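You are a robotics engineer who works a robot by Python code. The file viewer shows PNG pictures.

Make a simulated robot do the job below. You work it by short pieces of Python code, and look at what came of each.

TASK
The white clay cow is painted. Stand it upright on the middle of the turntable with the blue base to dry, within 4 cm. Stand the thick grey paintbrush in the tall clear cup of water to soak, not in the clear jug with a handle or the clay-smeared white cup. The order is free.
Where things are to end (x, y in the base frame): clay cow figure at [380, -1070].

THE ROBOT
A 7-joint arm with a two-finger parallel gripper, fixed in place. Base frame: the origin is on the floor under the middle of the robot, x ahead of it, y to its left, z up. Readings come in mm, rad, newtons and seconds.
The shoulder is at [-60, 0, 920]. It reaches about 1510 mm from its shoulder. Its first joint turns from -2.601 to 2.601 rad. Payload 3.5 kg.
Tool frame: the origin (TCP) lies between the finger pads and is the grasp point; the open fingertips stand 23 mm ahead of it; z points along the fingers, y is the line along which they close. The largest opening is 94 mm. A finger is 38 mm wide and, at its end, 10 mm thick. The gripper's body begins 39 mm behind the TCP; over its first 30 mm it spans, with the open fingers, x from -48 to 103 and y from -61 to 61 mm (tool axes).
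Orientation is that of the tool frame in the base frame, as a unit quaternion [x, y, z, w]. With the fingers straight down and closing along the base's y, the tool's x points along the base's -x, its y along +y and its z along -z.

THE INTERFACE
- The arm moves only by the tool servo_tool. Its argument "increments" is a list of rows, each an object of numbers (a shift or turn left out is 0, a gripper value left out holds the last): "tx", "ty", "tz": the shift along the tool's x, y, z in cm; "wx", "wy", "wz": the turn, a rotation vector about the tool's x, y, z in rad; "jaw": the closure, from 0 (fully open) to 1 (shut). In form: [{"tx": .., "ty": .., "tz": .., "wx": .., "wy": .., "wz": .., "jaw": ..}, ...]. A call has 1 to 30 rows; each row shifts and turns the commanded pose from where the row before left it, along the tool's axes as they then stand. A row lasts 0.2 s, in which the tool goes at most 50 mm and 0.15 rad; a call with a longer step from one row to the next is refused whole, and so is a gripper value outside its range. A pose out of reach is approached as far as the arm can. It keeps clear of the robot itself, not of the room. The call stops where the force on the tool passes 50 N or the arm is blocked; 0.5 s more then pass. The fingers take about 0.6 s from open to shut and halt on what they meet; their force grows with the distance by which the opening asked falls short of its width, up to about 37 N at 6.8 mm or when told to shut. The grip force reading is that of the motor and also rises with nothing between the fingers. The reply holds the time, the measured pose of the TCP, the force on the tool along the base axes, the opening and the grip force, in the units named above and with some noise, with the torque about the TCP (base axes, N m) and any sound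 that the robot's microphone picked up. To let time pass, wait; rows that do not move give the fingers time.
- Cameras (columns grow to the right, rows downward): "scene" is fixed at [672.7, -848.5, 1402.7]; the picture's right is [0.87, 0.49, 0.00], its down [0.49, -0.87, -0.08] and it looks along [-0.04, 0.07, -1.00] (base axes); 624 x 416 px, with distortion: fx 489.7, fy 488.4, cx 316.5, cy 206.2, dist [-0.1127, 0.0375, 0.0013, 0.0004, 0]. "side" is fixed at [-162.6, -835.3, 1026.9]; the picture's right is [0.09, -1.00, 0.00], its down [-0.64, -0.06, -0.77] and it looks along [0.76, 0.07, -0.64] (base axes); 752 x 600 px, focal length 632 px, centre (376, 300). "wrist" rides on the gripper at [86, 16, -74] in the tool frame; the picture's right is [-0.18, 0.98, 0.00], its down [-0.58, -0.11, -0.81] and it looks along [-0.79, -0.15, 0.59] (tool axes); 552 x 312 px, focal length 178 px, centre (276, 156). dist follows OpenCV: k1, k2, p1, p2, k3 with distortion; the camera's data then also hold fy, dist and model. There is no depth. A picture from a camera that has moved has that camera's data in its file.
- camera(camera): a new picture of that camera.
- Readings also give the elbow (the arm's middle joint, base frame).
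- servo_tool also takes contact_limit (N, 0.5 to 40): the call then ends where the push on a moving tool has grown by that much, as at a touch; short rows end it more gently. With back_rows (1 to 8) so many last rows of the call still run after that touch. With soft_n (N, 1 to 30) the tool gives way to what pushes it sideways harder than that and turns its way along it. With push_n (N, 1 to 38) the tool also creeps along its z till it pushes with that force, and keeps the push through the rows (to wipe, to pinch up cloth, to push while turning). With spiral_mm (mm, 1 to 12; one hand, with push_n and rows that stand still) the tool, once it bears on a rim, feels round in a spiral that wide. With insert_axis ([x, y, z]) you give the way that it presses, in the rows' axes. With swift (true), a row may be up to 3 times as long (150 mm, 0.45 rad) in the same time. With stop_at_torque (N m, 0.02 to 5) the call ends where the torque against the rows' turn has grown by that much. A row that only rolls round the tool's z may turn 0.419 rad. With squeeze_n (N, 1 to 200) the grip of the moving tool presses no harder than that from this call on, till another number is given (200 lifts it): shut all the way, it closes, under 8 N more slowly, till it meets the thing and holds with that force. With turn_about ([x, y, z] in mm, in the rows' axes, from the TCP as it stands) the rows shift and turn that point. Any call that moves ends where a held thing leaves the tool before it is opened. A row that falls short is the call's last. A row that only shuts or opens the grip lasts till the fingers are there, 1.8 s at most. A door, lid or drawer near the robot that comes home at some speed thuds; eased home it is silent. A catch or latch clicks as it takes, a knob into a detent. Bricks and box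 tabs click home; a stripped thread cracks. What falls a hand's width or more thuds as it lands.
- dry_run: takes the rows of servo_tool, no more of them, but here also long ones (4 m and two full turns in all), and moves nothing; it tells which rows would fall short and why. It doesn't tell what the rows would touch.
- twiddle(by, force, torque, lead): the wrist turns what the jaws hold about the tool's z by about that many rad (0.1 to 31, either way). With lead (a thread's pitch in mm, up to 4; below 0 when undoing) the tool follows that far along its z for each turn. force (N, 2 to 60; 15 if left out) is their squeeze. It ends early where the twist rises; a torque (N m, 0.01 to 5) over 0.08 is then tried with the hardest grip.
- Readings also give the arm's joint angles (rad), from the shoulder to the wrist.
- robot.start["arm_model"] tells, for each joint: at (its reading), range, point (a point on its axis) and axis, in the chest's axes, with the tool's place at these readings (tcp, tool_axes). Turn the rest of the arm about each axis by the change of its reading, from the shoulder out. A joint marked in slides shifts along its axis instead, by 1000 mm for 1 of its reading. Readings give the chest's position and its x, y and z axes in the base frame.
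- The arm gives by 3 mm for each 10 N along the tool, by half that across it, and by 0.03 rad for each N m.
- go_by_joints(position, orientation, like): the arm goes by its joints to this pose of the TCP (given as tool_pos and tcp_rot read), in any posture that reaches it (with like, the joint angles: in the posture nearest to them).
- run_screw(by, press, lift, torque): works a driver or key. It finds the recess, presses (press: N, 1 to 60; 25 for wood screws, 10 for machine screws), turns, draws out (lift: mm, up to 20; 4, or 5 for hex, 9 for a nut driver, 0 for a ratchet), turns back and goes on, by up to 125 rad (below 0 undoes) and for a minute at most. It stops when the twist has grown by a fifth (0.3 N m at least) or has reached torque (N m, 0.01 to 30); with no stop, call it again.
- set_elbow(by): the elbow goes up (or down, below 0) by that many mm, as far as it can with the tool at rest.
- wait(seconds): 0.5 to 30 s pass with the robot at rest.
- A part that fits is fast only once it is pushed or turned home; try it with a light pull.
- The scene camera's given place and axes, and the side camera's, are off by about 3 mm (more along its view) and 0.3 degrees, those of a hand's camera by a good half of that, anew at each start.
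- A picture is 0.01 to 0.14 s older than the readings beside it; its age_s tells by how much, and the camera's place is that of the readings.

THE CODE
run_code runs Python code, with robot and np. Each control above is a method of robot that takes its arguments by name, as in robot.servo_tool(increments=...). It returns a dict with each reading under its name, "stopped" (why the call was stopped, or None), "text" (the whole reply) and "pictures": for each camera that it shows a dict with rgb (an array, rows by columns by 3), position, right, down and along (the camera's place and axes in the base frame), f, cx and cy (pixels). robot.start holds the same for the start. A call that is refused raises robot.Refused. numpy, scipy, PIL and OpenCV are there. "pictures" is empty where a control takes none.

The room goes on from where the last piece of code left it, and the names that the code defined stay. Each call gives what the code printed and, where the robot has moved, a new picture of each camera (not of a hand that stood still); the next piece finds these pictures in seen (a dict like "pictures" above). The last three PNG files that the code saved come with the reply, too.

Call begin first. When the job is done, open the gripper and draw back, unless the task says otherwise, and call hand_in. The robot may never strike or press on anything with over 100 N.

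Request:
begin()

```text
The code runs in /workdir/runs/start0.
clock: 0.0
tool_pos: [744.5, -268.6, 509.6]
tcp_rot: [0.001, 1.0, 0.0, 0.001]
contact_force: [-1.4, 0.0, 0.0]
moment: [-0.02, -0.02, 0.03]
grip_width: 94.2
grip_force: 0.2
joint angles: [0.323, 1.299, 0.089, 0.253, 0.0, -1.299, -0.323]
elbow: [654.3, -237.7, 707.1]
chest position: [-60.3, -0.5, 918.4]
chest axes: [[1.0, 0.0002, 0.0002], [-0.0002, 1.0, 0.0003], [-0.0002, -0.0003, 1.0]]
at 0 s; pictures: scene, wrist, side
```

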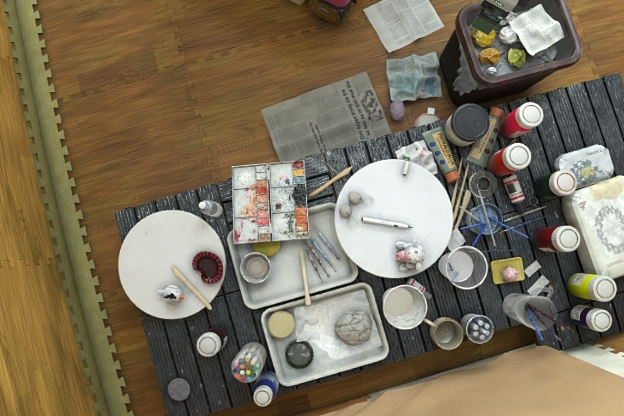

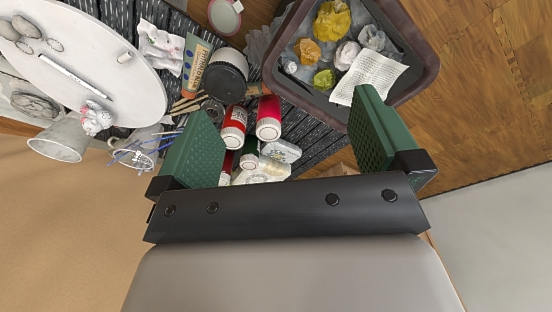

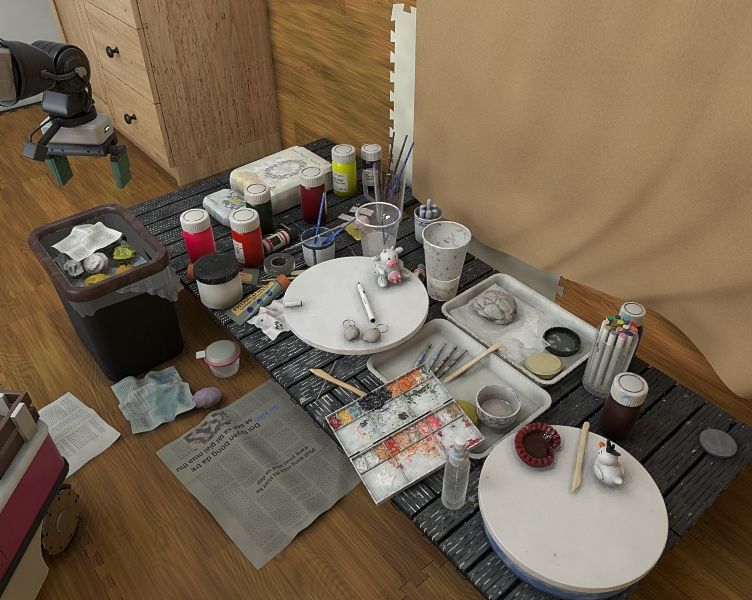

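```python
from PIL import Image
import json
S=robot.start
print(S.keys())
for k,v in S['pictures'].items():
    print(k,{a:(b if a!='rgb' else b.shape) for a,b in v.items()})
print(S['arm_model'])
def crop(p,box,sc,name):
    im=Image.fromarray(p['rgb']).crop(box)
    im=im.resize((int(im.width*sc),int(im.height*sc)),Image.BICUBIC); im.save(name)
crop(S['pictures']['scene'],(320,120,570,370),4.5,'a.png')
crop(S['pictures']['side'],(260,120,500,370),4.5,'b.png')
crop(S['pictures']['side'],(440,300,752,600),3.5,'c.png')
```

```text
dict_keys(['stopped', 'text', 'clock', 'tool_pos', 'tcp_rot', 'contact_force', 'moment', 'grip_width', 'grip_force', 'joint angles', 'elbow', 'chest position', 'chest axes', 'pictures', 'arm_model'])
scene {'position': array([ 672.7, -848.5, 1402.7]), 'right': array([0.8725, 0.4886, 0.    ]), 'down': array([ 0.4872, -0.87  , -0.0751]), 'along': array([-0.0367,  0.0655, -0.9972]), 'f': 489.7, 'cx': 316.5, 'cy': 206.2, 'fy': 488.4, 'dist': array([-0.1127,  0.0375,  0.0013,  0.0004,  0.    ]), 'model': 'radial', 'age_s': 0.03, 'rgb': (416, 624, 3)}
wrist {'position': array([ 658.9, -252.7,  584.2]), 'right': array([1.841e-01, 9.829e-01, 9.000e-04]), 'down': array([ 0.5814, -0.1097,  0.8062]), 'along': array([ 0.7925, -0.1479, -0.5917]), 'f': 177.6, 'cx': 276.0, 'cy': 156.0, 'age_s': 0.032, 'rgb': (312, 552, 3)}
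side {'position': array([-162.6, -835.3, 1026.9]), 'right': array([ 0.0928, -0.9957,  0.    ]), 'down': array([-0.6411, -0.0597, -0.7651]), 'along': array([ 0.7618,  0.071 , -0.6439]), 'f': 632.1, 'cx': 376.0, 'cy': 300.0, 'age_s': 0.034, 'rgb': (600, 752, 3)}
{'at': [0.32201, 1.298, 0.08814, 0.2536, -0.00017, -1.298, -0.32236], 'range': [[-2.56563, 2.56563], [0.66323, 2.40855], [0.0, 0.40143], [0.0, 0.40143], [-2.86234, 2.86234], [-2.00713, 2.00713], [-3.00197, 3.00197]], 'point': [[0.2, 0.2, -129.1], [0.2, 0.2, 0.9], [464.4, -154.7, -136.0], [714.3, -238.1, -209.8], [714.3, -238.1, -209.8], [805.7, -268.6, -236.8], [805.6, -268.6, -301.8]], 'axis': [[-0.0002, -0.0003, -1.0], [-0.3165, -0.9486, 0.0003], [0.9134, -0.3049, -0.2696], [0.9134, -0.3049, -0.2696], [0.9134, -0.3049, -0.2696], [-0.3165, -0.9486, 0.0004], [-0.0003, -0.0003, -1.0]], 'slides': [False, False, True, True, False, False, False], 'tcp': [805.6, -268.7, -408.8], 'tool_axes': [[-1.0, -0.0003, 0.0003], [-0.0003, 1.0, -0.0003], [-0.0003, -0.0003, -1.0]]}
at 0 s; pictures: a.png, b.png, c.png
```

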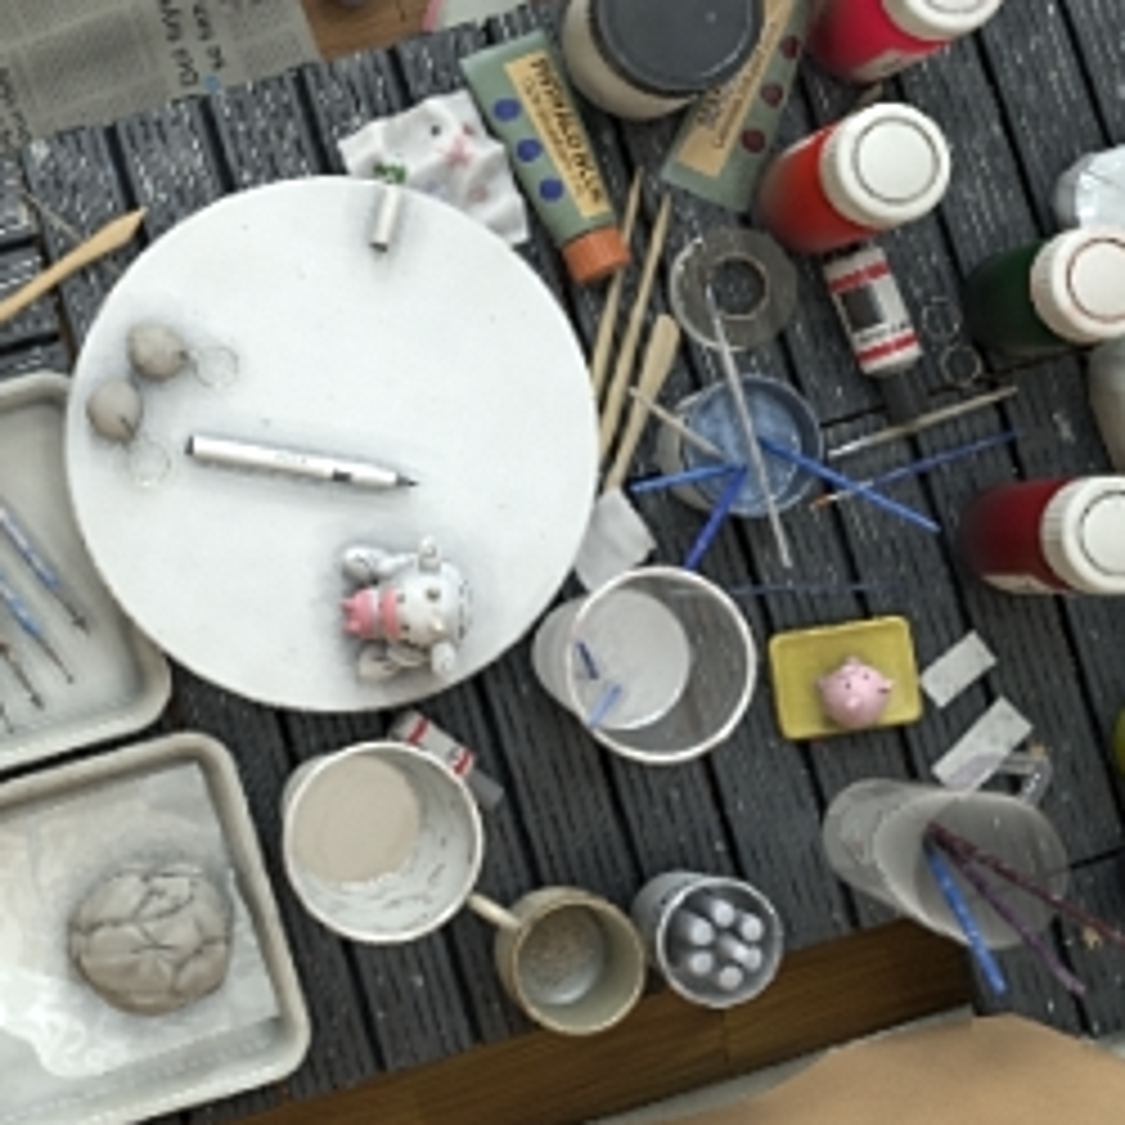

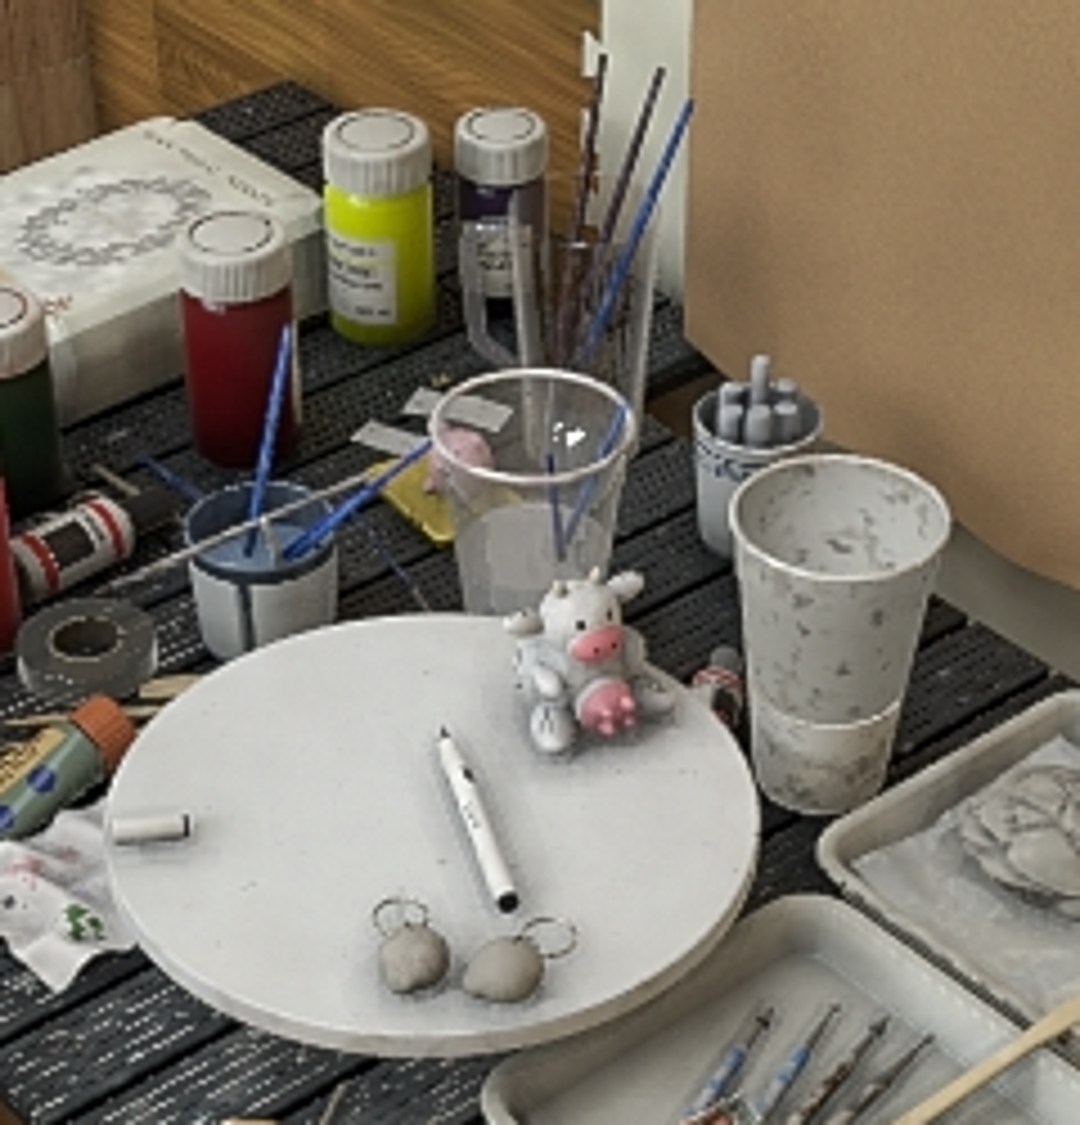

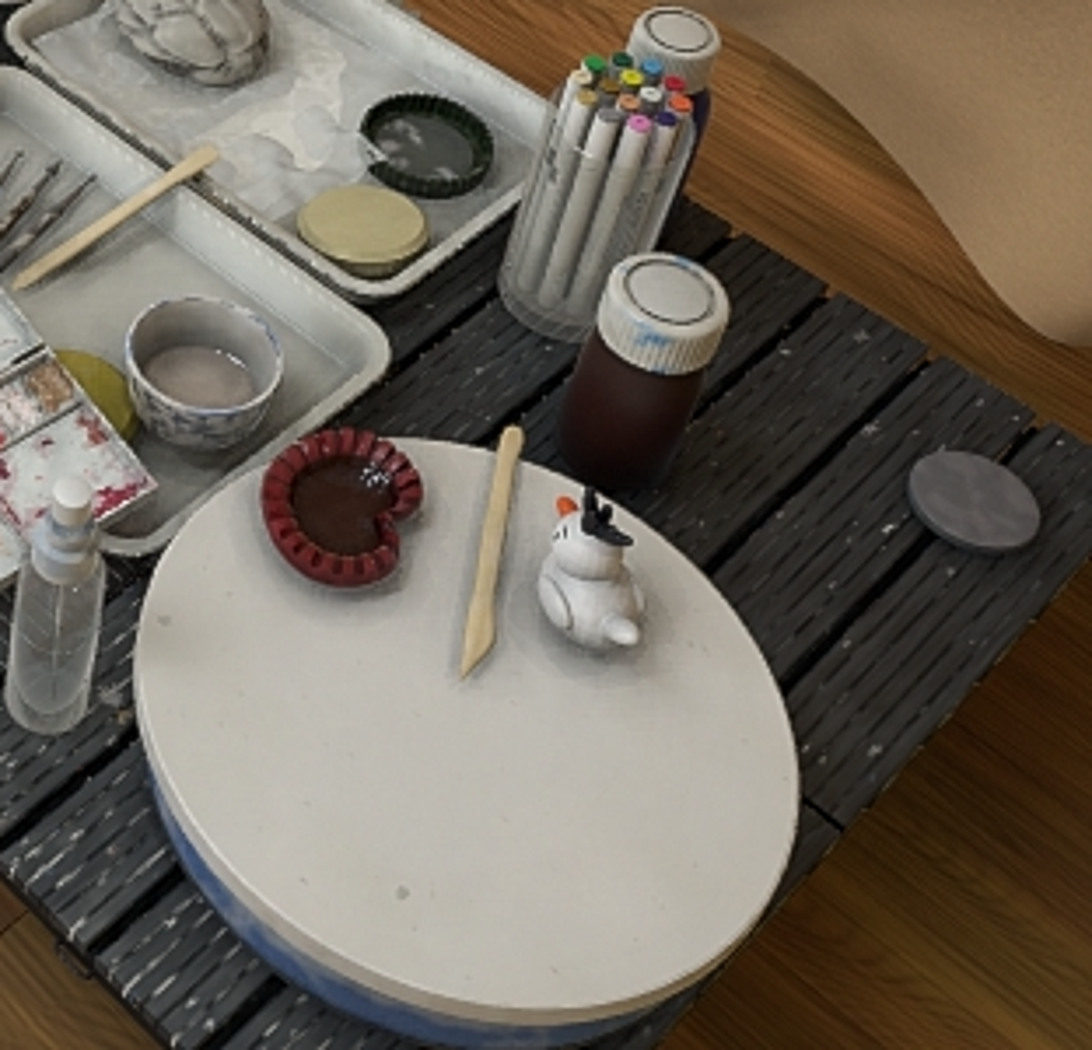

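```python
import cv2
from scipy.spatial.transform import Rotation as R
np.set_printoptions(precision=1,suppress=True)
def ray(p,u,v):
    K=np.array([[p['f'],0,p['cx']],[0,p.get('fy',p['f']),p['cy']],[0,0,1.]])
    d=np.array(p.get('dist',np.zeros(5)),float)
    x,y=cv2.undistortPoints(np.array([[[u,v]]],float),K,d)[0,0]
    r=np.array(p['right'])*x+np.array(p['down'])*y+np.array(p['along'])
    return np.array(p['position'],float),r/np.linalg.norm(r)
def proj(p,X):
    X=np.atleast_2d(X).astype(float)-p['position']
    c=np.stack([X@p['right'],X@p['down'],X@p['along']],1)
    K=np.array([[p['f'],0,p['cx']],[0,p.get('fy',p['f']),p['cy']],[0,0,1.]])
    d=np.array(p.get('dist',np.zeros(5)),float)
    return cv2.projectPoints(c,np.zeros(3),np.zeros(3),K,d)[0][:,0]
def tri(*obs):
    A=np.zeros((3,3));b=np.zeros(3);rs=[]
    for p,u,v in obs:
        o,r=ray(p,u,v);M=np.eye(3)-np.outer(r,r);A+=M;b+=M@o;rs.append((o,M))
    X=np.linalg.solve(A,b)
    return X,[round(float(np.linalg.norm(M@(X-o))),1) for o,M in rs]
def onz(p,u,v,z):
    o,r=ray(p,u,v);return o+r*(z-o[2])/r[2]
sc0=S['pictures']['scene'];sd0=S['pictures']['side']
A=lambda x,y:(sc0,320+x/4.5-.5,120+y/4.5-.5)
B=lambda x,y:(sd0,260+x/4.5-.5,120+y/4.5-.5)
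for n,a,b in [('pen tip',(417,483),(442,728)),('pen end',(190,445),(508,902)),('cap',(380,246),(187,826)),('ball1',(157,352),(412,958)),('ball2',(113,410),(503,970)),
 ('cow ear1',(429,550),(520,624)),('cow ear2',(443,660),(627,584)),('cow horn1',(433,594),(561,586)),('nose',(388,615),(597,643)),('udder',(358,615),(607,708)),
 ('clear cup rim',(662,663),(532,425)),('white cup rim',(382,842),(840,517)),('bluecup rim',(752,445),(262,527)),('brush end',(788,565),(370,475)),('brush tip',(700,235),(100,590)),
 ('blue brush a',(937,527),(287,327)),('red lid',(895,162),(-60,450)),('tape',(737,286),(87,640)),('pig',(853,690),(462,455))]:
    print(n,tri(A(*a),B(*b)))
print(proj(sc0,[380,-1070,300]),proj(sd0,[380,-1070,300]))
print(tri((sc0,172,264),(sd0,573,506)))
crop(sc0,(440,150,560,290),8,'a.png')
crop(sd0,(255,180,385,290),8,'b.png')
crop(S['pictures']['wrist'],(0,0,280,200),4,'c.png')
```

```text
pen tip (array([ 857.2, -701.3,  212.8]), [0.9, 0.9])
pen end (array([ 739.5, -743.5,  213.7]), [0.8, 0.8])
cap (array([ 777.8, -597. ,  212.5]), [0.9, 0.9])
ball1 (array([ 699.4, -707.6,  215.1]), [0.3, 0.3])
ball2 (array([ 693.9, -746.6,  216.7]), [0.0, 0.0])
cow ear1 (array([ 871.3, -735.7,  264.2]), [1.3, 1.3])
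cow ear2 (array([ 904.6, -782. ,  265.7]), [1.2, 1.2])
cow horn1 (array([ 881.2, -754.6,  279.2]), [0.0, 0.0])
nose (array([ 870. , -772.9,  256.7]), [0.8, 0.8])
udder (array([ 861.1, -778.7,  226.8]), [0.9, 0.9])
clear cup rim (array([ 999.1, -730. ,  288.7]), [0.8, 0.8])
white cup rim (array([ 913.8, -877.6,  302.4]), [0.5, 0.5])
bluecup rim (array([1008.9, -592.7,  214.3]), [0.7, 0.7])
brush end (array([1056.2, -641.4,  217.3]), [0.6, 0.6])
brush tip (array([ 925.8, -519.4,  232.3]), [10.3, 10.3])
blue brush a (array([1097.3, -595.5,  277.8]), [0.2, 0.2])
red lid (array([ 994.2, -433.8,  261.1]), [4.3, 4.3])
tape (array([ 973. , -505.5,  164.1]), [1.0, 1.0])
pig (array([1133.4, -679.5,  182.1]), [1.1, 1.1])
[[156.2 264.7]] [[583.6 462.5]]
(array([  383.7, -1074.6,   188. ]), [3.6, 3.6])
at 0 s; pictures: a.png, b.png, c.png
```

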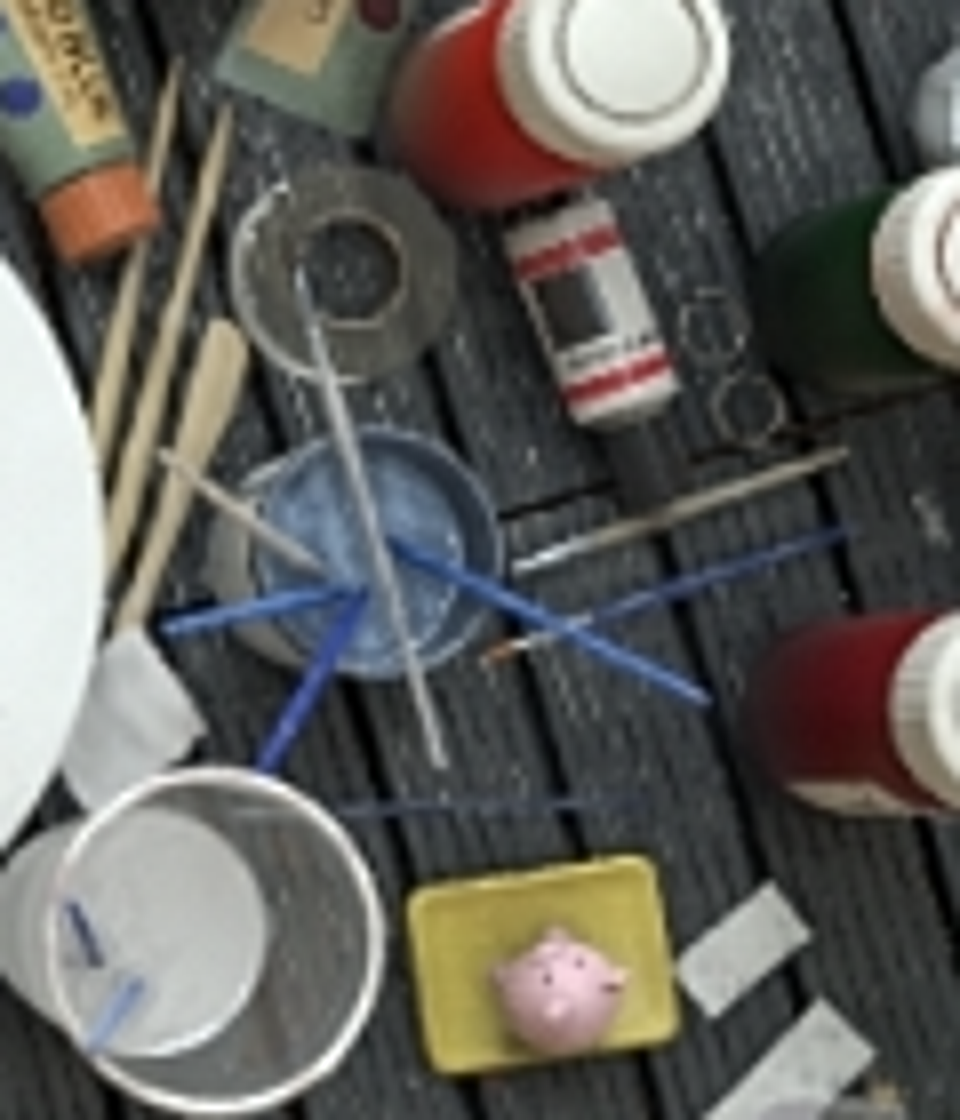

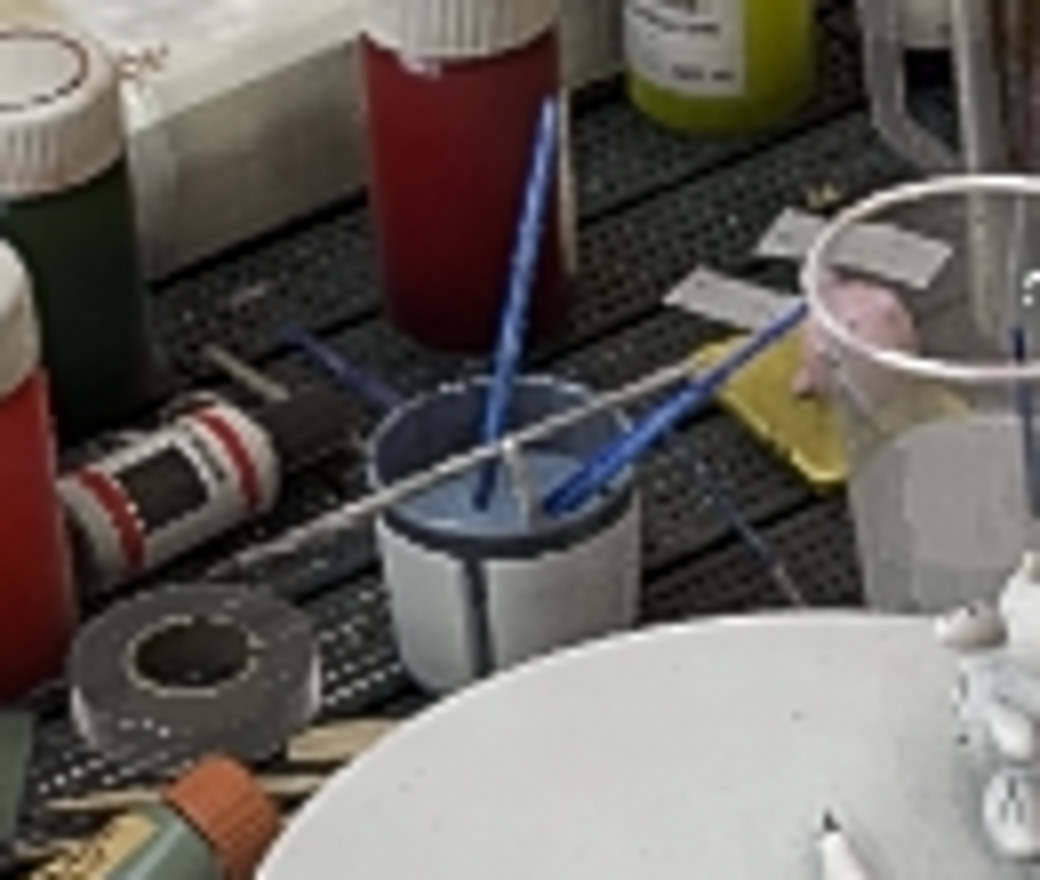

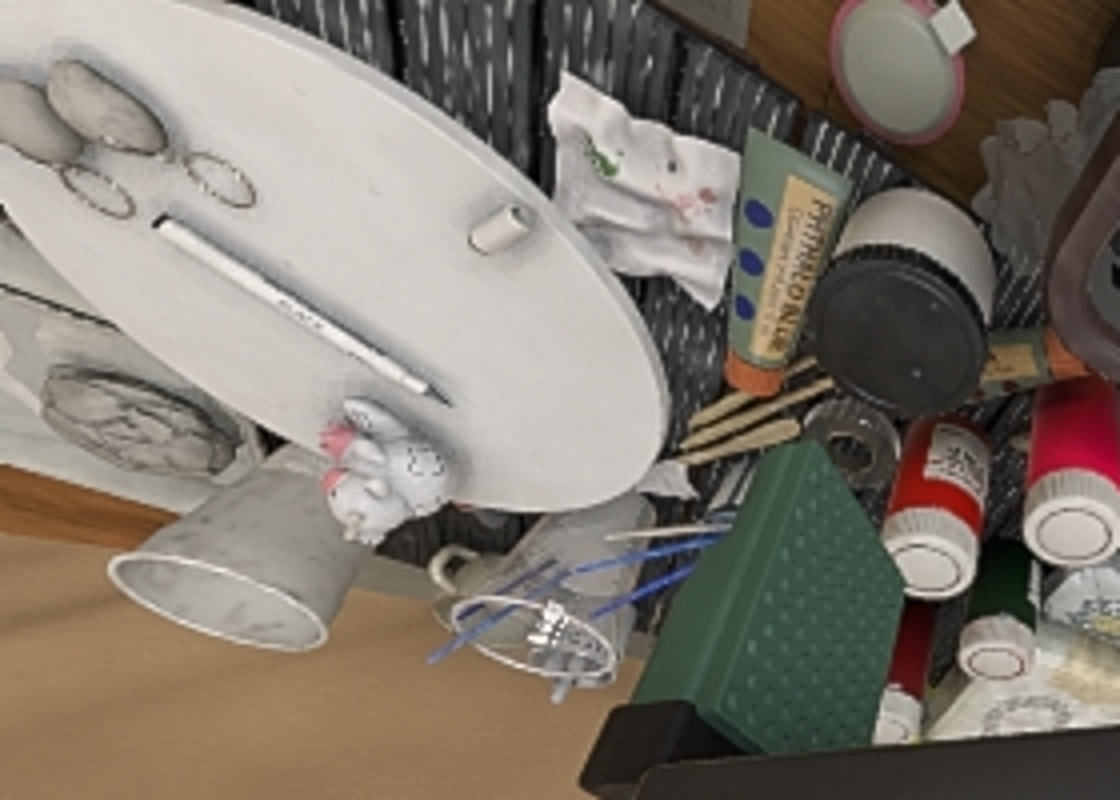

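```python
from scipy.optimize import least_squares
AM=S['arm_model'];CH=np.array([-60.3,-0.5,918.4])
def fk(q,allp=False):
    Rm=np.eye(3);t=np.zeros(3)
    for i in range(7):
        d=q[i]-AM['at'][i];a=np.array(AM['axis'][i]);a=a/np.linalg.norm(a);p=np.array(AM['point'][i])
        if AM['slides'][i]: Ri=np.eye(3);ti=a*d*1000
        else: Ri=R.from_rotvec(a*d).as_matrix();ti=p-Ri@p
        t=Rm@ti+t;Rm=Rm@Ri
    return Rm@np.array(AM['tcp'])+t+CH, Rm@np.array(AM['tool_axes']).T
def ik(P,M,q0):
    def ex(x): return np.array([x[0],x[1],x[2]/2,x[2]/2,x[3],x[4],x[5]])
    def f(x):
        p,m=fk(ex(x));return np.r_[(p-P)/100,R.from_matrix(M@m.T).as_rotvec()]
    x0=np.array([q0[0],q0[1],q0[2]+q0[3],q0[4],q0[5],q0[6]])
    r=least_squares(f,x0);return ex(r.x)
def okq(q): return all(lo<=a<=hi for a,(lo,hi) in zip(q,AM['range']))
last=S
def pose(r=None):
    r=r or last;return np.array(r['tool_pos'],float),R.from_quat(r['tcp_rot']).as_matrix()
def frame(z,x):
    z=np.array(z,float);z/=np.linalg.norm(z);x=np.array(x,float);x=x-z*(x@z);x/=np.linalg.norm(x);return np.stack([x,np.cross(z,x),z],1)
def az(a,e=0):
    a=np.radians(a);e=np.radians(e);return np.array([np.cos(a)*np.cos(e),np.sin(a)*np.cos(e),np.sin(e)])
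def rows_to(P0,M0,P,M,step=30,rstep=0.12,jaw=None):
    rv=R.from_matrix(M0.T@M).as_rotvec();n=int(max(1,np.ceil(np.linalg.norm(P-P0)/step),np.ceil(np.linalg.norm(rv)/rstep)))
    out=[];Mc=M0.copy()
    for i in range(n):
        d=Mc.T@(P-P0)/n/10;w=rv/n
        row=dict(tx=d[0],ty=d[1],tz=d[2],wx=w[0],wy=w[1],wz=w[2]);row={k:float(v) for k,v in row.items()}
        if jaw is not None: row['jaw']=jaw
        out.append(row);Mc=Mc@R.from_rotvec(w).as_matrix()
    return out
def show(r):
    q=r['joint angles']
    print('pos',r['tool_pos'],'F',r['contact_force'],'M',r['moment'],'w',r['grip_width'],'gf',r['grip_force'],'stop',r['stopped'],'q',q)
def servo(rows,**kw):
    global last
    for i in range(0,len(rows),30):
        last=robot.servo_tool(increments=rows[i:i+30],**kw)
        if last['stopped']: print(last['text']);break
    show(last);return last
def move(P,M=None,step=30,rstep=0.12,jaw=None,**kw):
    P0,M0=pose();M=M0 if M is None else M
    return servo(rows_to(P0,M0,np.array(P,float),M,step,rstep,jaw),**kw)
print(fk(S['joint angles']))
print('backdrop floor',[onz(sd0,u,v,0) for u,v in [(415,195),(470,240),(560,275),(660,335),(745,395)]])
print('backdrop edge', [onz(sc0,u,v,z) for u,v,z in [(535,346,0),(535,346,200),(624,378,0)]])
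for n,a,b in [('jug br1',(1000,990),(690,103)),('jug br2',(1080,992),(661,70)),('tan end',(633,391),(263,520)),('blue2',(635,489),(552,457)),('blue3',(592,725),(624,410))]:
    print(n,tri(A(*a),B(*b)))
```

```text
(array([ 745.5, -270.1,  510.4]), array([[-1.,  0., -0.],
       [ 0.,  1., -0.],
       [ 0., -0., -1.]]))
backdrop floor [array([1574.1, -796.6,    0. ]), array([1341. , -963.7,    0. ]), array([ 1199.9, -1197.6,     0. ]), array([  986.6, -1403.4,     0. ]), array([  811.2, -1537.9,     0. ])]
backdrop edge [array([1371.2, -801.9,    0. ]), array([1271.6, -808.6,  200. ]), array([1658.7, -757. ,    0. ])]
jug br1 (array([1197.5, -794.5,  362.1]), [0.1, 0.1])
jug br2 (array([1233. , -777.1,  362.8]), [0.3, 0.3])
tan end (array([ 922.9, -611.8,  277.8]), [0.1, 0.1])
blue2 (array([ 933.6, -705.4,  321.9]), [41.3, 41.3])
blue3 (array([ 975.2, -776. ,  314.6]), [0.1, 0.1])
at 0 s; pictures: none, as the robot has not moved
```

```python
M=frame([0,0,-1],az(160))
print(ik(np.array([965,-570,380]),M,last['joint angles']).round(2).tolist())
r=move([965,-570,420],M)
r=move([965,-570,375],M)
w1=robot.camera(camera='wrist')['pictures']['wrist']
crop(w1,(100,0,450,200),3.5,'a.png')
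```

```text
[0.51, 1.27, 0.34, 0.34, 0.0, -1.27, -0.16]
pos [962.9, -567.9, 419.5] F [-0.8, -0.1, -0.3] M [0.01, -0.02, 0.0] w 94.2 gf 0.1 stop None q [0.506, 1.299, 0.269, 0.407, 0.0, -1.302, -0.159]
pos [967.3, -570.4, 375.1] F [-0.1, 1.2, -0.3] M [0.01, 0.02, -0.04] w 94.2 gf 0.1 stop None q [0.506, 1.265, 0.284, 0.408, 0.0, -1.269, -0.159]
at 5 s; pictures: scene, wrist, side, a.png
```

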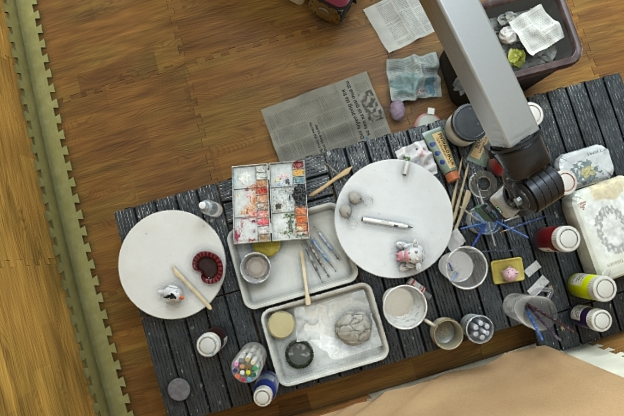

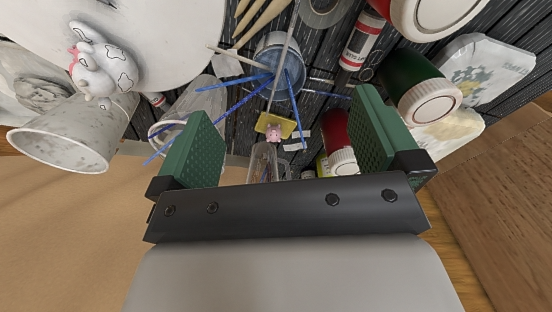

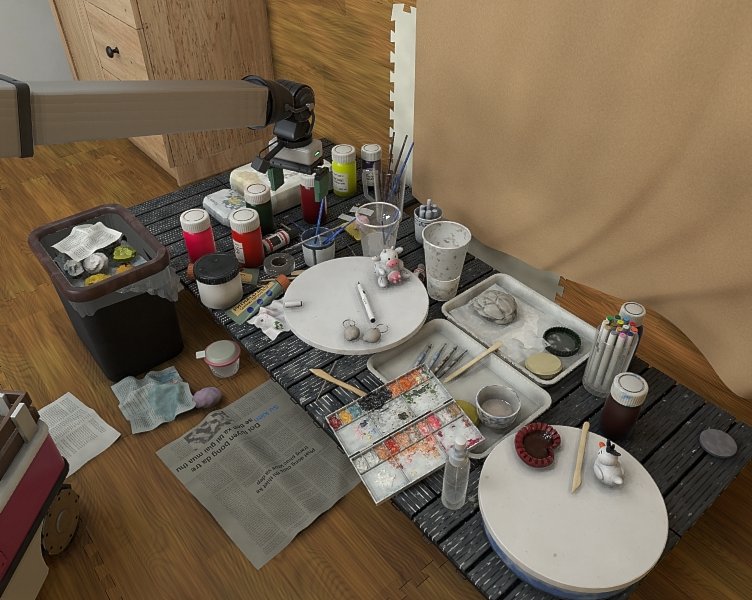

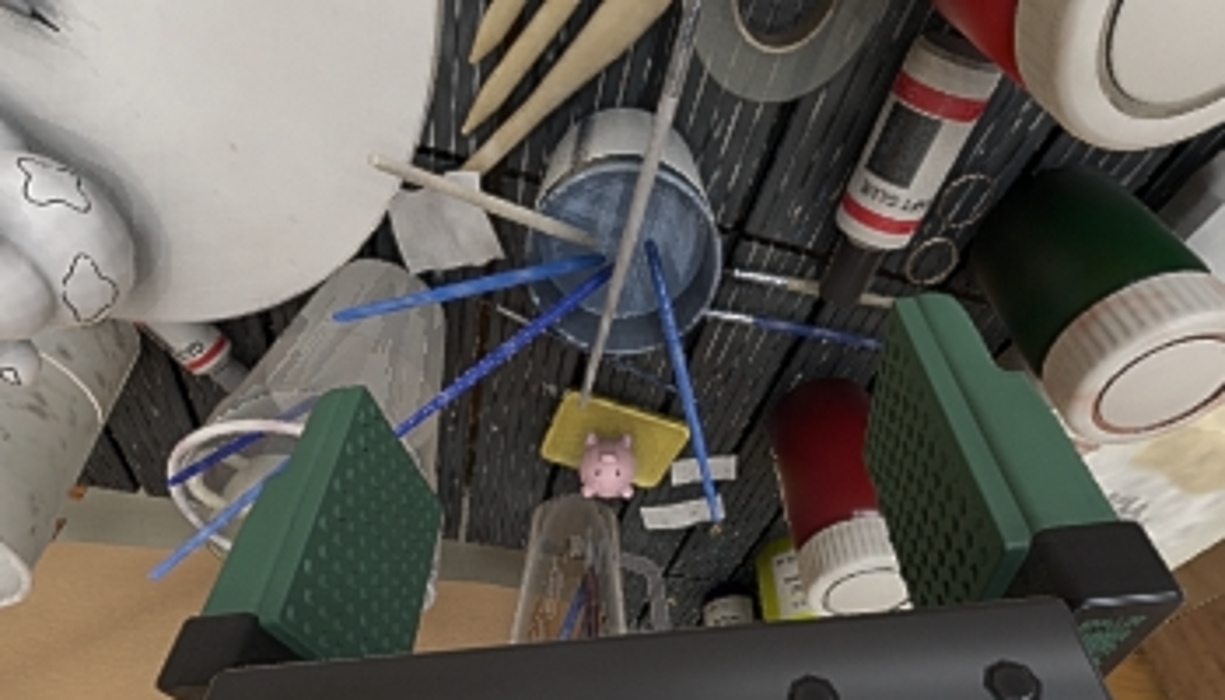

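```python
r=move([925,-520,345],M)
w2=robot.camera(camera='wrist')['pictures']['wrist']
crop(w2,(100,0,450,200),3.5,'a.png')
M2=frame([0,0,-1],az(200))
r=move([950,-610,365],M2)
w3=robot.camera(camera='wrist')['pictures']['wrist']
crop(w3,(100,0,450,200),3.5,'b.png')
```

```text
pos [926.1, -518.3, 344.5] F [-0.5, -0.8, 0.8] M [-0.01, -0.01, 0.0] w 94.2 gf 0.1 stop None q [0.483, 1.223, 0.26, 0.382, 0.002, -1.213, -0.138]
pos [949.9, -613.4, 365.3] F [-0.2, 0.6, 0.0] M [0.04, 0.03, -0.01] w 94.2 gf 0.1 stop None q [0.546, 1.258, 0.295, 0.408, 0.0, -1.264, -0.899]
at 7 s; pictures: scene, wrist, side, a.png, b.png
```

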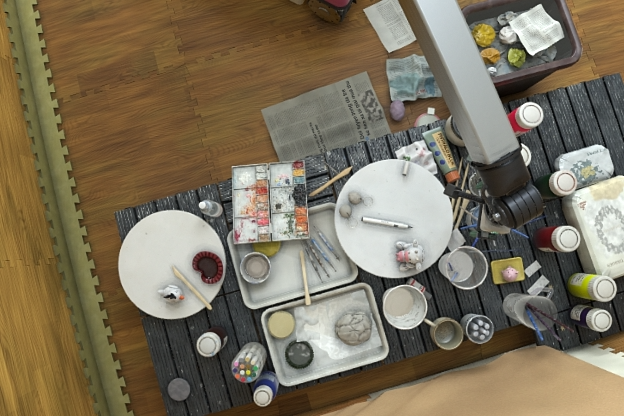

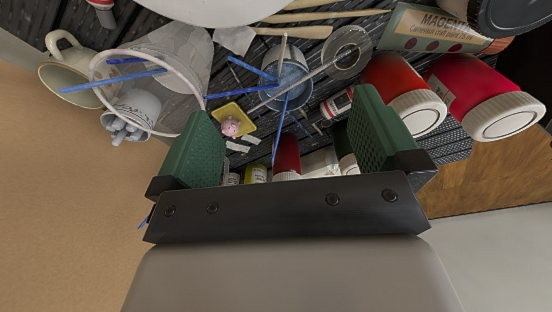

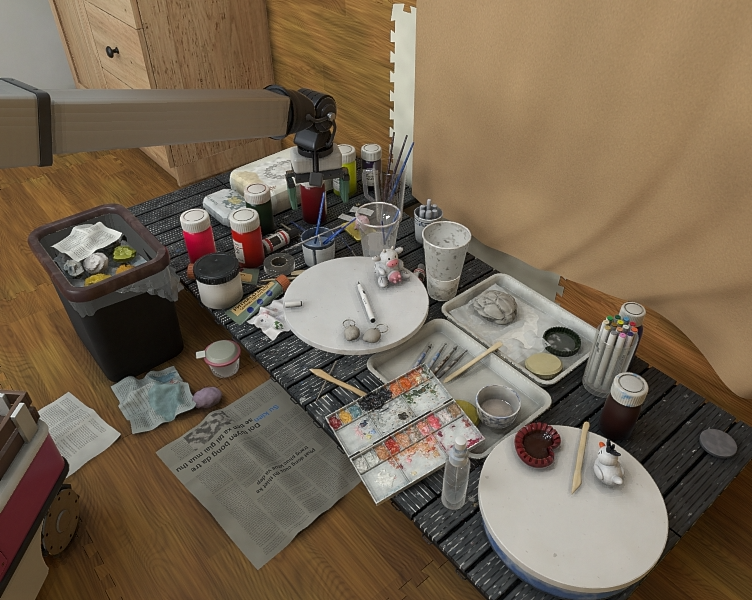

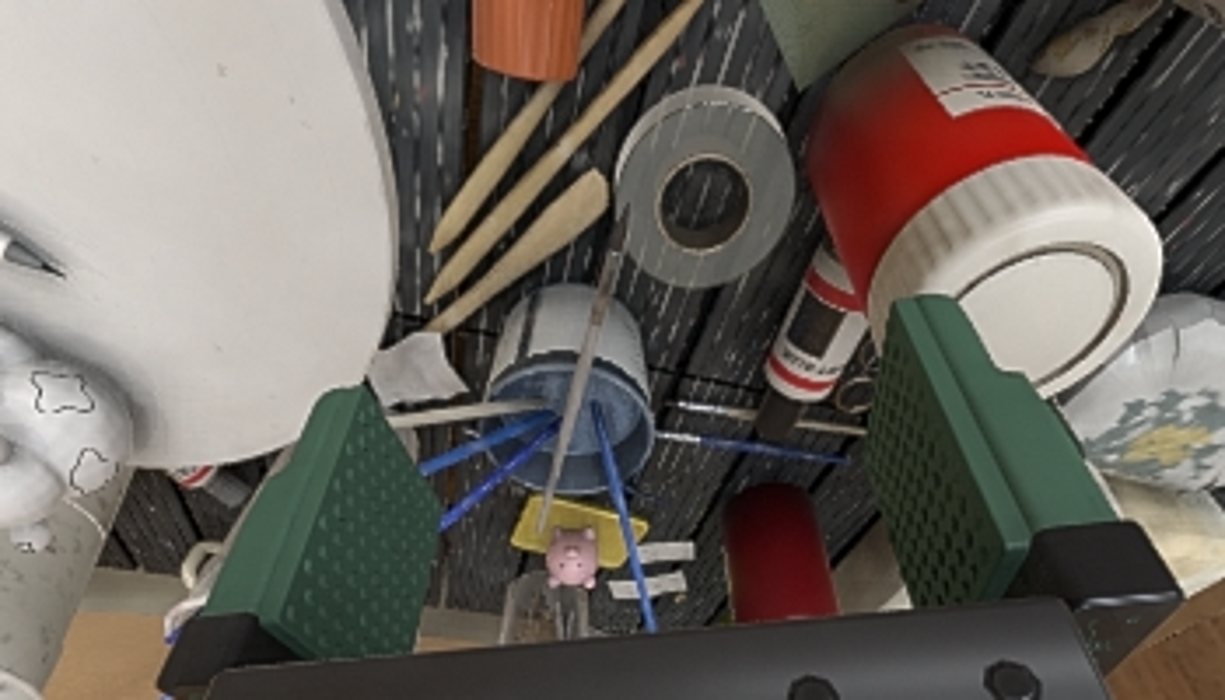

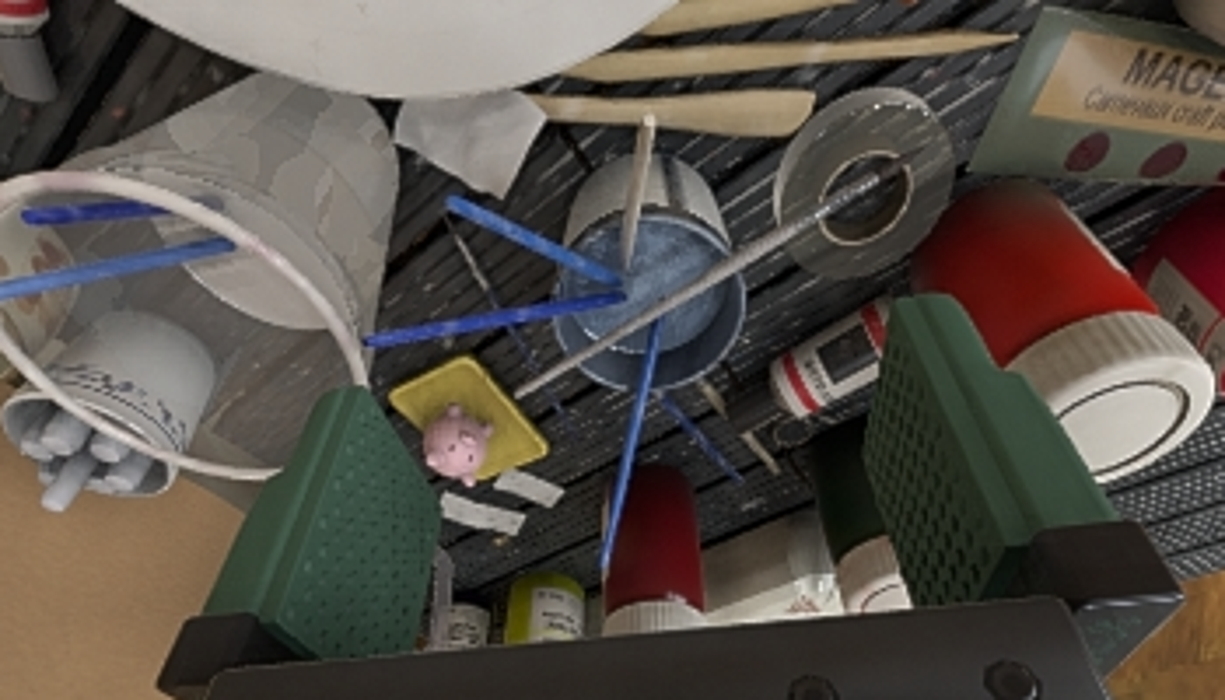

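```python
W=lambda p,x,y:(p,100+x/3.5-.5,y/3.5-.5)
A2=lambda x,y:(sc0,440+x/8-.5,150+y/8-.5)
B2=lambda x,y:(sd0,255+x/8-.5,180+y/8-.5)
L={}
for n,o in [('g_end',[W(w1,584,407),W(w2,540,532),W(w3,516,396)]),
 ('g_end_fix',[A2(441,768),B2(700,362)]),
 ('g_ferr_tip',[W(w2,617,252),W(w3,878,177)]),
 ('g_ferr_tip_fix',[A2(298,265),B2(215,573)]),
 ('g_tip',[W(w2,628,207),W(w3,912,160)]),
 ('g_ferr_base',[W(w1,668,97),W(w2,597,322),W(w3,812,222)]),
 ('tan top',[W(w1,372,160),W(w3,649,118)]),
 ('tan low',[W(w1,600,243),W(w2,553,404),W(w3,627,265)]),
 ('b1 top',[W(w1,335,317),W(w3,449,203)]),
 ('b1 low',[W(w1,603,260),W(w2,553,413),W(w3,623,281)]),
 ('b2 top',[W(w3,364,341),A2(262,770)]),
 ('b2 low',[W(w1,610,270),W(w2,560,421),W(w3,625,296)]),
 ('b3 top',[W(w1,716,522),W(w3,604,568)]),
 ('b3 low',[W(w1,650,243),W(w2,596,405)]),
 ('c1 top',[W(w1,172,481),W(w3,22,216)]),
 ('c2 top',[W(w1,152,577),(w3,59,91)]),
 ('c1 low',[W(w3,218,205),A2(97,965)]),
 ('c2 low',[W(w3,235,243),A2(138,985)]),
 ('pen tip',[W(w1,57,28),W(w2,66,274)]),
 ('pig',[W(w1,607,467),W(w2,571,557),W(w3,455,443)]),
 ]:
    X,e=tri(*o);L[n]=X;print(n,X,e)
crop(w3,(30,0,260,160),5,'a.png')
crop(w2,(230,40,320,170),8,'b.png')
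crop(w3,(230,20,380,130),8,'c.png')
```

```text
g_end [1054. -643.  218.] [1.0, 0.3, 1.1]
g_end_fix [1056.6 -642.3  218. ] [0.4, 0.4]
g_ferr_tip [ 940.3 -529.3  221.3] [1.0, 1.0]
g_ferr_tip_fix [ 945.9 -524.2  213.9] [1.2, 1.2]
g_tip [ 933.1 -519.9  217.7] [0.7, 0.7]
g_ferr_base [ 957.  -547.9  226.7] [3.4, 1.2, 2.8]
tan top [ 916.3 -613.3  282. ] [1.0, 1.0]
tan low [1001.9 -601.5  191. ] [1.1, 1.9, 2.7]
b1 top [ 941.7 -657.4  281.5] [0.5, 0.5]
b1 low [1006.2 -602.9  194.4] [2.0, 0.3, 2.0]
b2 top [ 987.2 -681.5  282.4] [3.1, 3.1]
b2 low [1010.2 -601.4  197.7] [2.0, 0.6, 1.5]
b3 top [1091.6 -596.7  281.4] [1.1, 1.1]
b3 low [1012.6 -583.2  193.8] [0.4, 0.4]
c1 top [ 950.4 -745.5  300.8] [0.6, 0.6]
c2 top [ 969.3 -777.8  319.5] [0.7, 0.7]
c1 low [ 989.9 -747.2  215.4] [2.1, 2.1]
c2 low [1004.3 -746.4  213.6] [2.3, 2.3]
pen tip [ 854.2 -704.7  209.7] [0.3, 0.3]
pig [1134.8 -679.9  172.5] [1.3, 0.4, 1.5]
at 7 s; pictures: a.png, b.png, c.png
```

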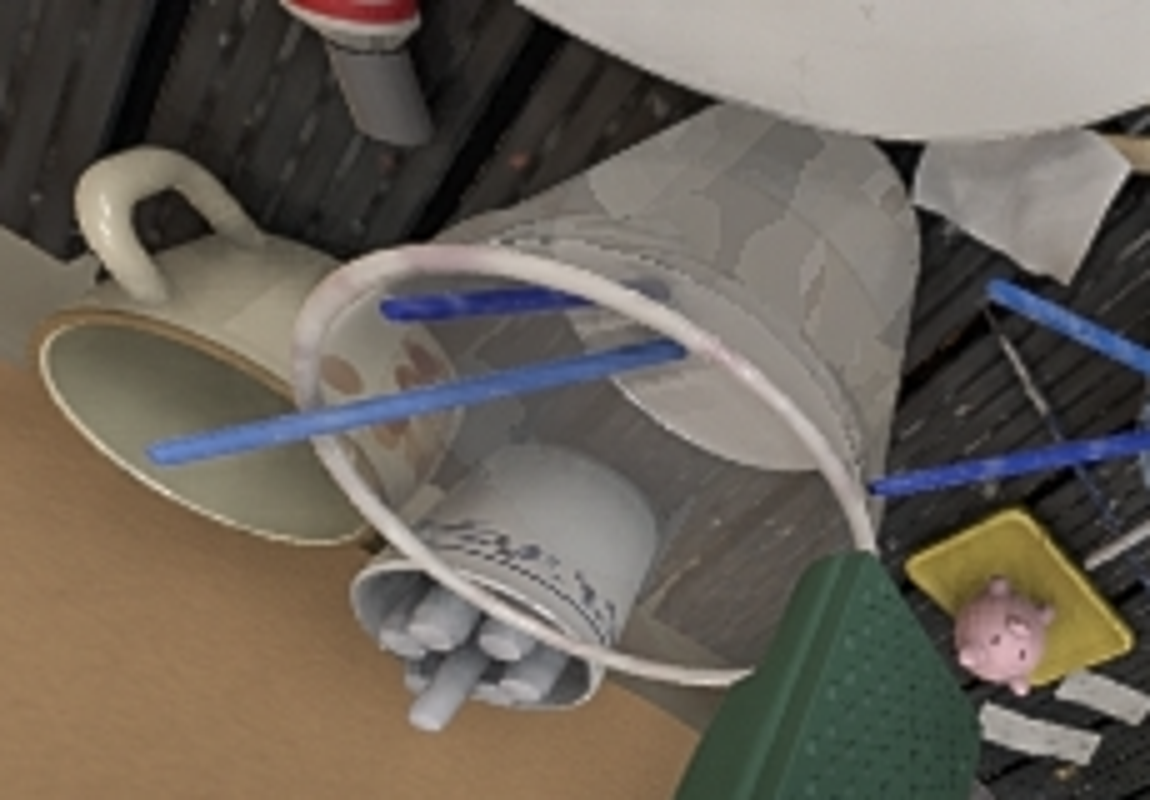

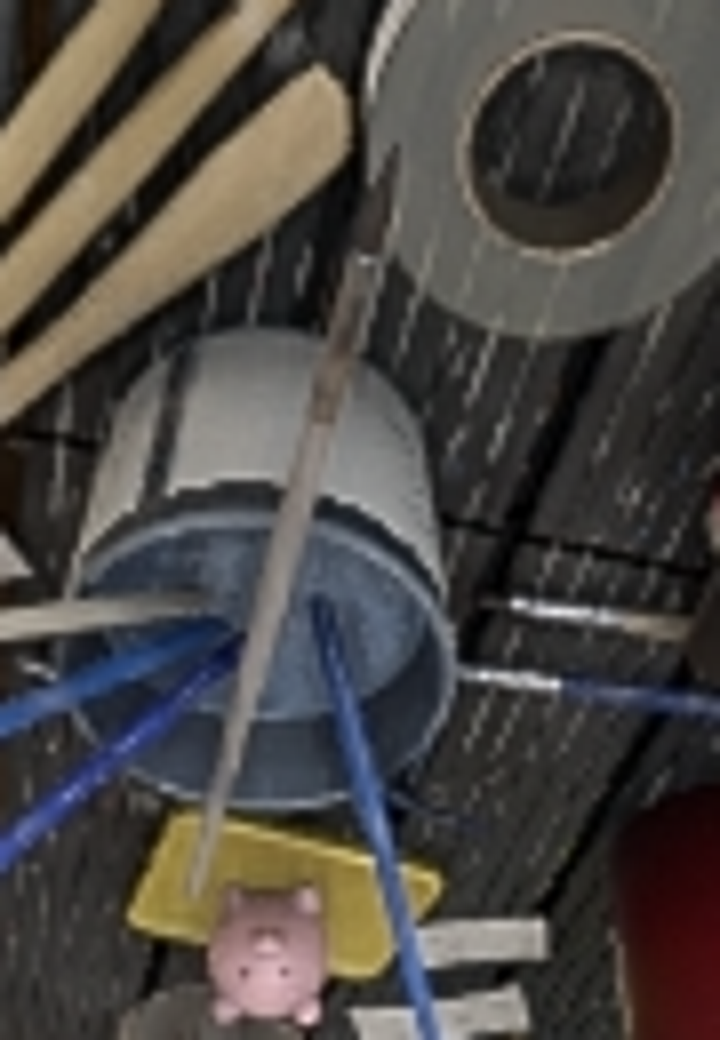

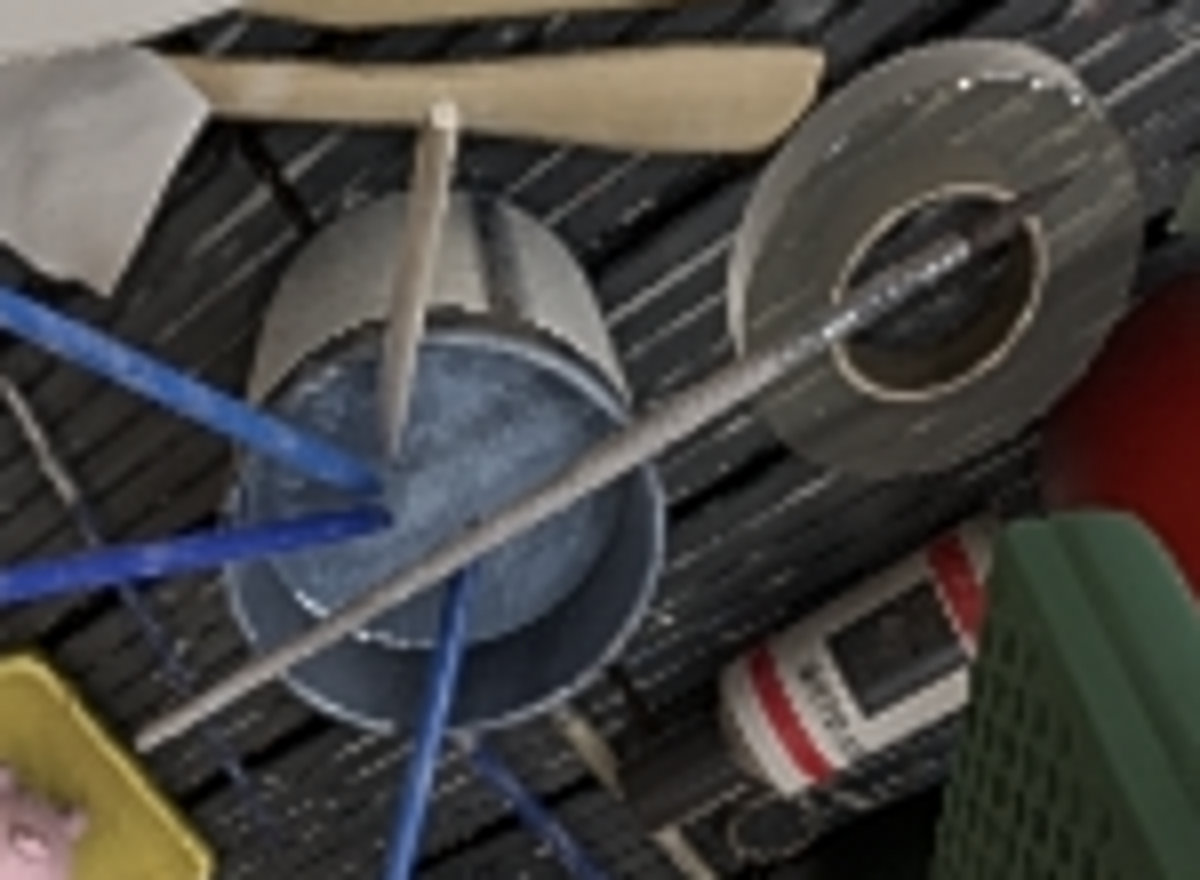

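```python
r=move([900,-600,560],frame([0,0,-1],az(180)))
al,dn,rt=sd0['along'],sd0['down'],sd0['right']
Pv=sd0['position']+420*al+40*dn
Mv=frame(dn,-al)
print(Pv,ik(Pv,Mv,last['joint angles']).round(2).tolist(),ik(Pv,frame(dn,rt),last['joint angles']).round(2).tolist())
r=move([500,-750,700],frame([0,0,-1],az(180)),step=45)
r=move(Pv,Mv,step=40,jaw=0.75)
r=move(Pv,Mv)
h1=robot.camera(camera='side')['pictures']['side'];hp1=pose()
def grid(p,P,M,ax,name,sc=4,rng=(-130,130,-200,50),off=0):
    # rectified view of the tool plane (ax, z)
    a=np.arange(rng[0],rng[1],1/sc);z=np.arange(rng[2],rng[3],1/sc)
    aa,zz=np.meshgrid(a,z);X=P+aa.reshape(-1,1)*M[:,ax]+zz.reshape(-1,1)*M[:,2]+off*M[:,1-ax]
    X=X-p['position'];c=np.stack([X@p['right'],X@p['down'],X@p['along']],1)
    u=(c[:,0]/c[:,2]*p['f']+p['cx']).reshape(aa.shape).astype('f');v=(c[:,1]/c[:,2]*p['f']+p['cy']).reshape(aa.shape).astype('f')
    im=cv2.remap(p['rgb'],u,v,cv2.INTER_CUBIC);im=(255*(im/255.)**0.7).astype('uint8')
    for t in range(-200,200,20):
        x=int((t-rng[0])*sc);y=int((t-rng[2])*sc)
        cv2.line(im,(x,0),(x,im.shape[0]),(0,255,255),1);cv2.line(im,(0,y),(im.shape[1],y),(0,255,255),1)
        cv2.putText(im,str(t),(x+2,12),0,0.45,(255,0,0),1);cv2.putText(im,str(t),(2,y-2),0,0.45,(255,0,0),1)
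    Image.fromarray(im).save(name)
grid(h1,*hp1,1,'a.png')
r=move(Pv,frame(dn,rt));r=move(Pv,frame(dn,rt))
h2=robot.camera(camera='side')['pictures']['side'];hp2=pose()
grid(h2,*hp2,0,'b.png')
```

```text
pos [901.6, -599.9, 560.6] F [-0.1, -0.7, -0.3] M [0.0, -0.03, 0.0] w 94.2 gf 0.0 stop None q [0.557, 1.408, 0.251, 0.358, 0.0, -1.414, -0.55]
[ 131.7 -807.9  725.9] [1.21, 1.5, 0.16, 0.16, -0.67, -1.69, -1.32] [1.21, 1.5, 0.16, 0.16, -0.67, -1.69, -2.89]
pos [500.7, -742.3, 701.1] F [-0.4, -0.4, 0.3] M [0.02, 0.0, -0.01] w 94.2 gf 0.0 stop None q [0.925, 1.522, 0.148, 0.243, 0.0, -1.518, -0.918]
pos [127.8, -814.4, 725.2] F [-0.5, 0.7, 0.0] M [0.02, -0.01, -0.02] w 24.2 gf 0.0 stop None q [1.215, 1.499, 0.117, 0.201, -0.677, -1.679, -1.328]
pos [133.9, -807.5, 725.6] F [0.4, 0.8, 0.3] M [0.01, -0.01, -0.01] w 24.2 gf 0.1 stop None q [1.206, 1.499, 0.115, 0.201, -0.674, -1.691, -1.314]
pos [130.2, -808.1, 725.0] F [0.3, -0.4, -0.1] M [0.02, -0.02, 0.03] w 24.2 gf 0.2 stop None q [1.208, 1.497, 0.117, 0.197, -0.679, -1.682, -2.883]
pos [133.5, -808.0, 725.9] F [0.4, 0.3, 0.0] M [-0.01, -0.01, -0.01] w 24.2 gf 0.1 stop None q [1.206, 1.497, 0.117, 0.197, -0.679, -1.691, -2.889]
at 19 s; pictures: scene, wrist, side, a.png, b.png
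```

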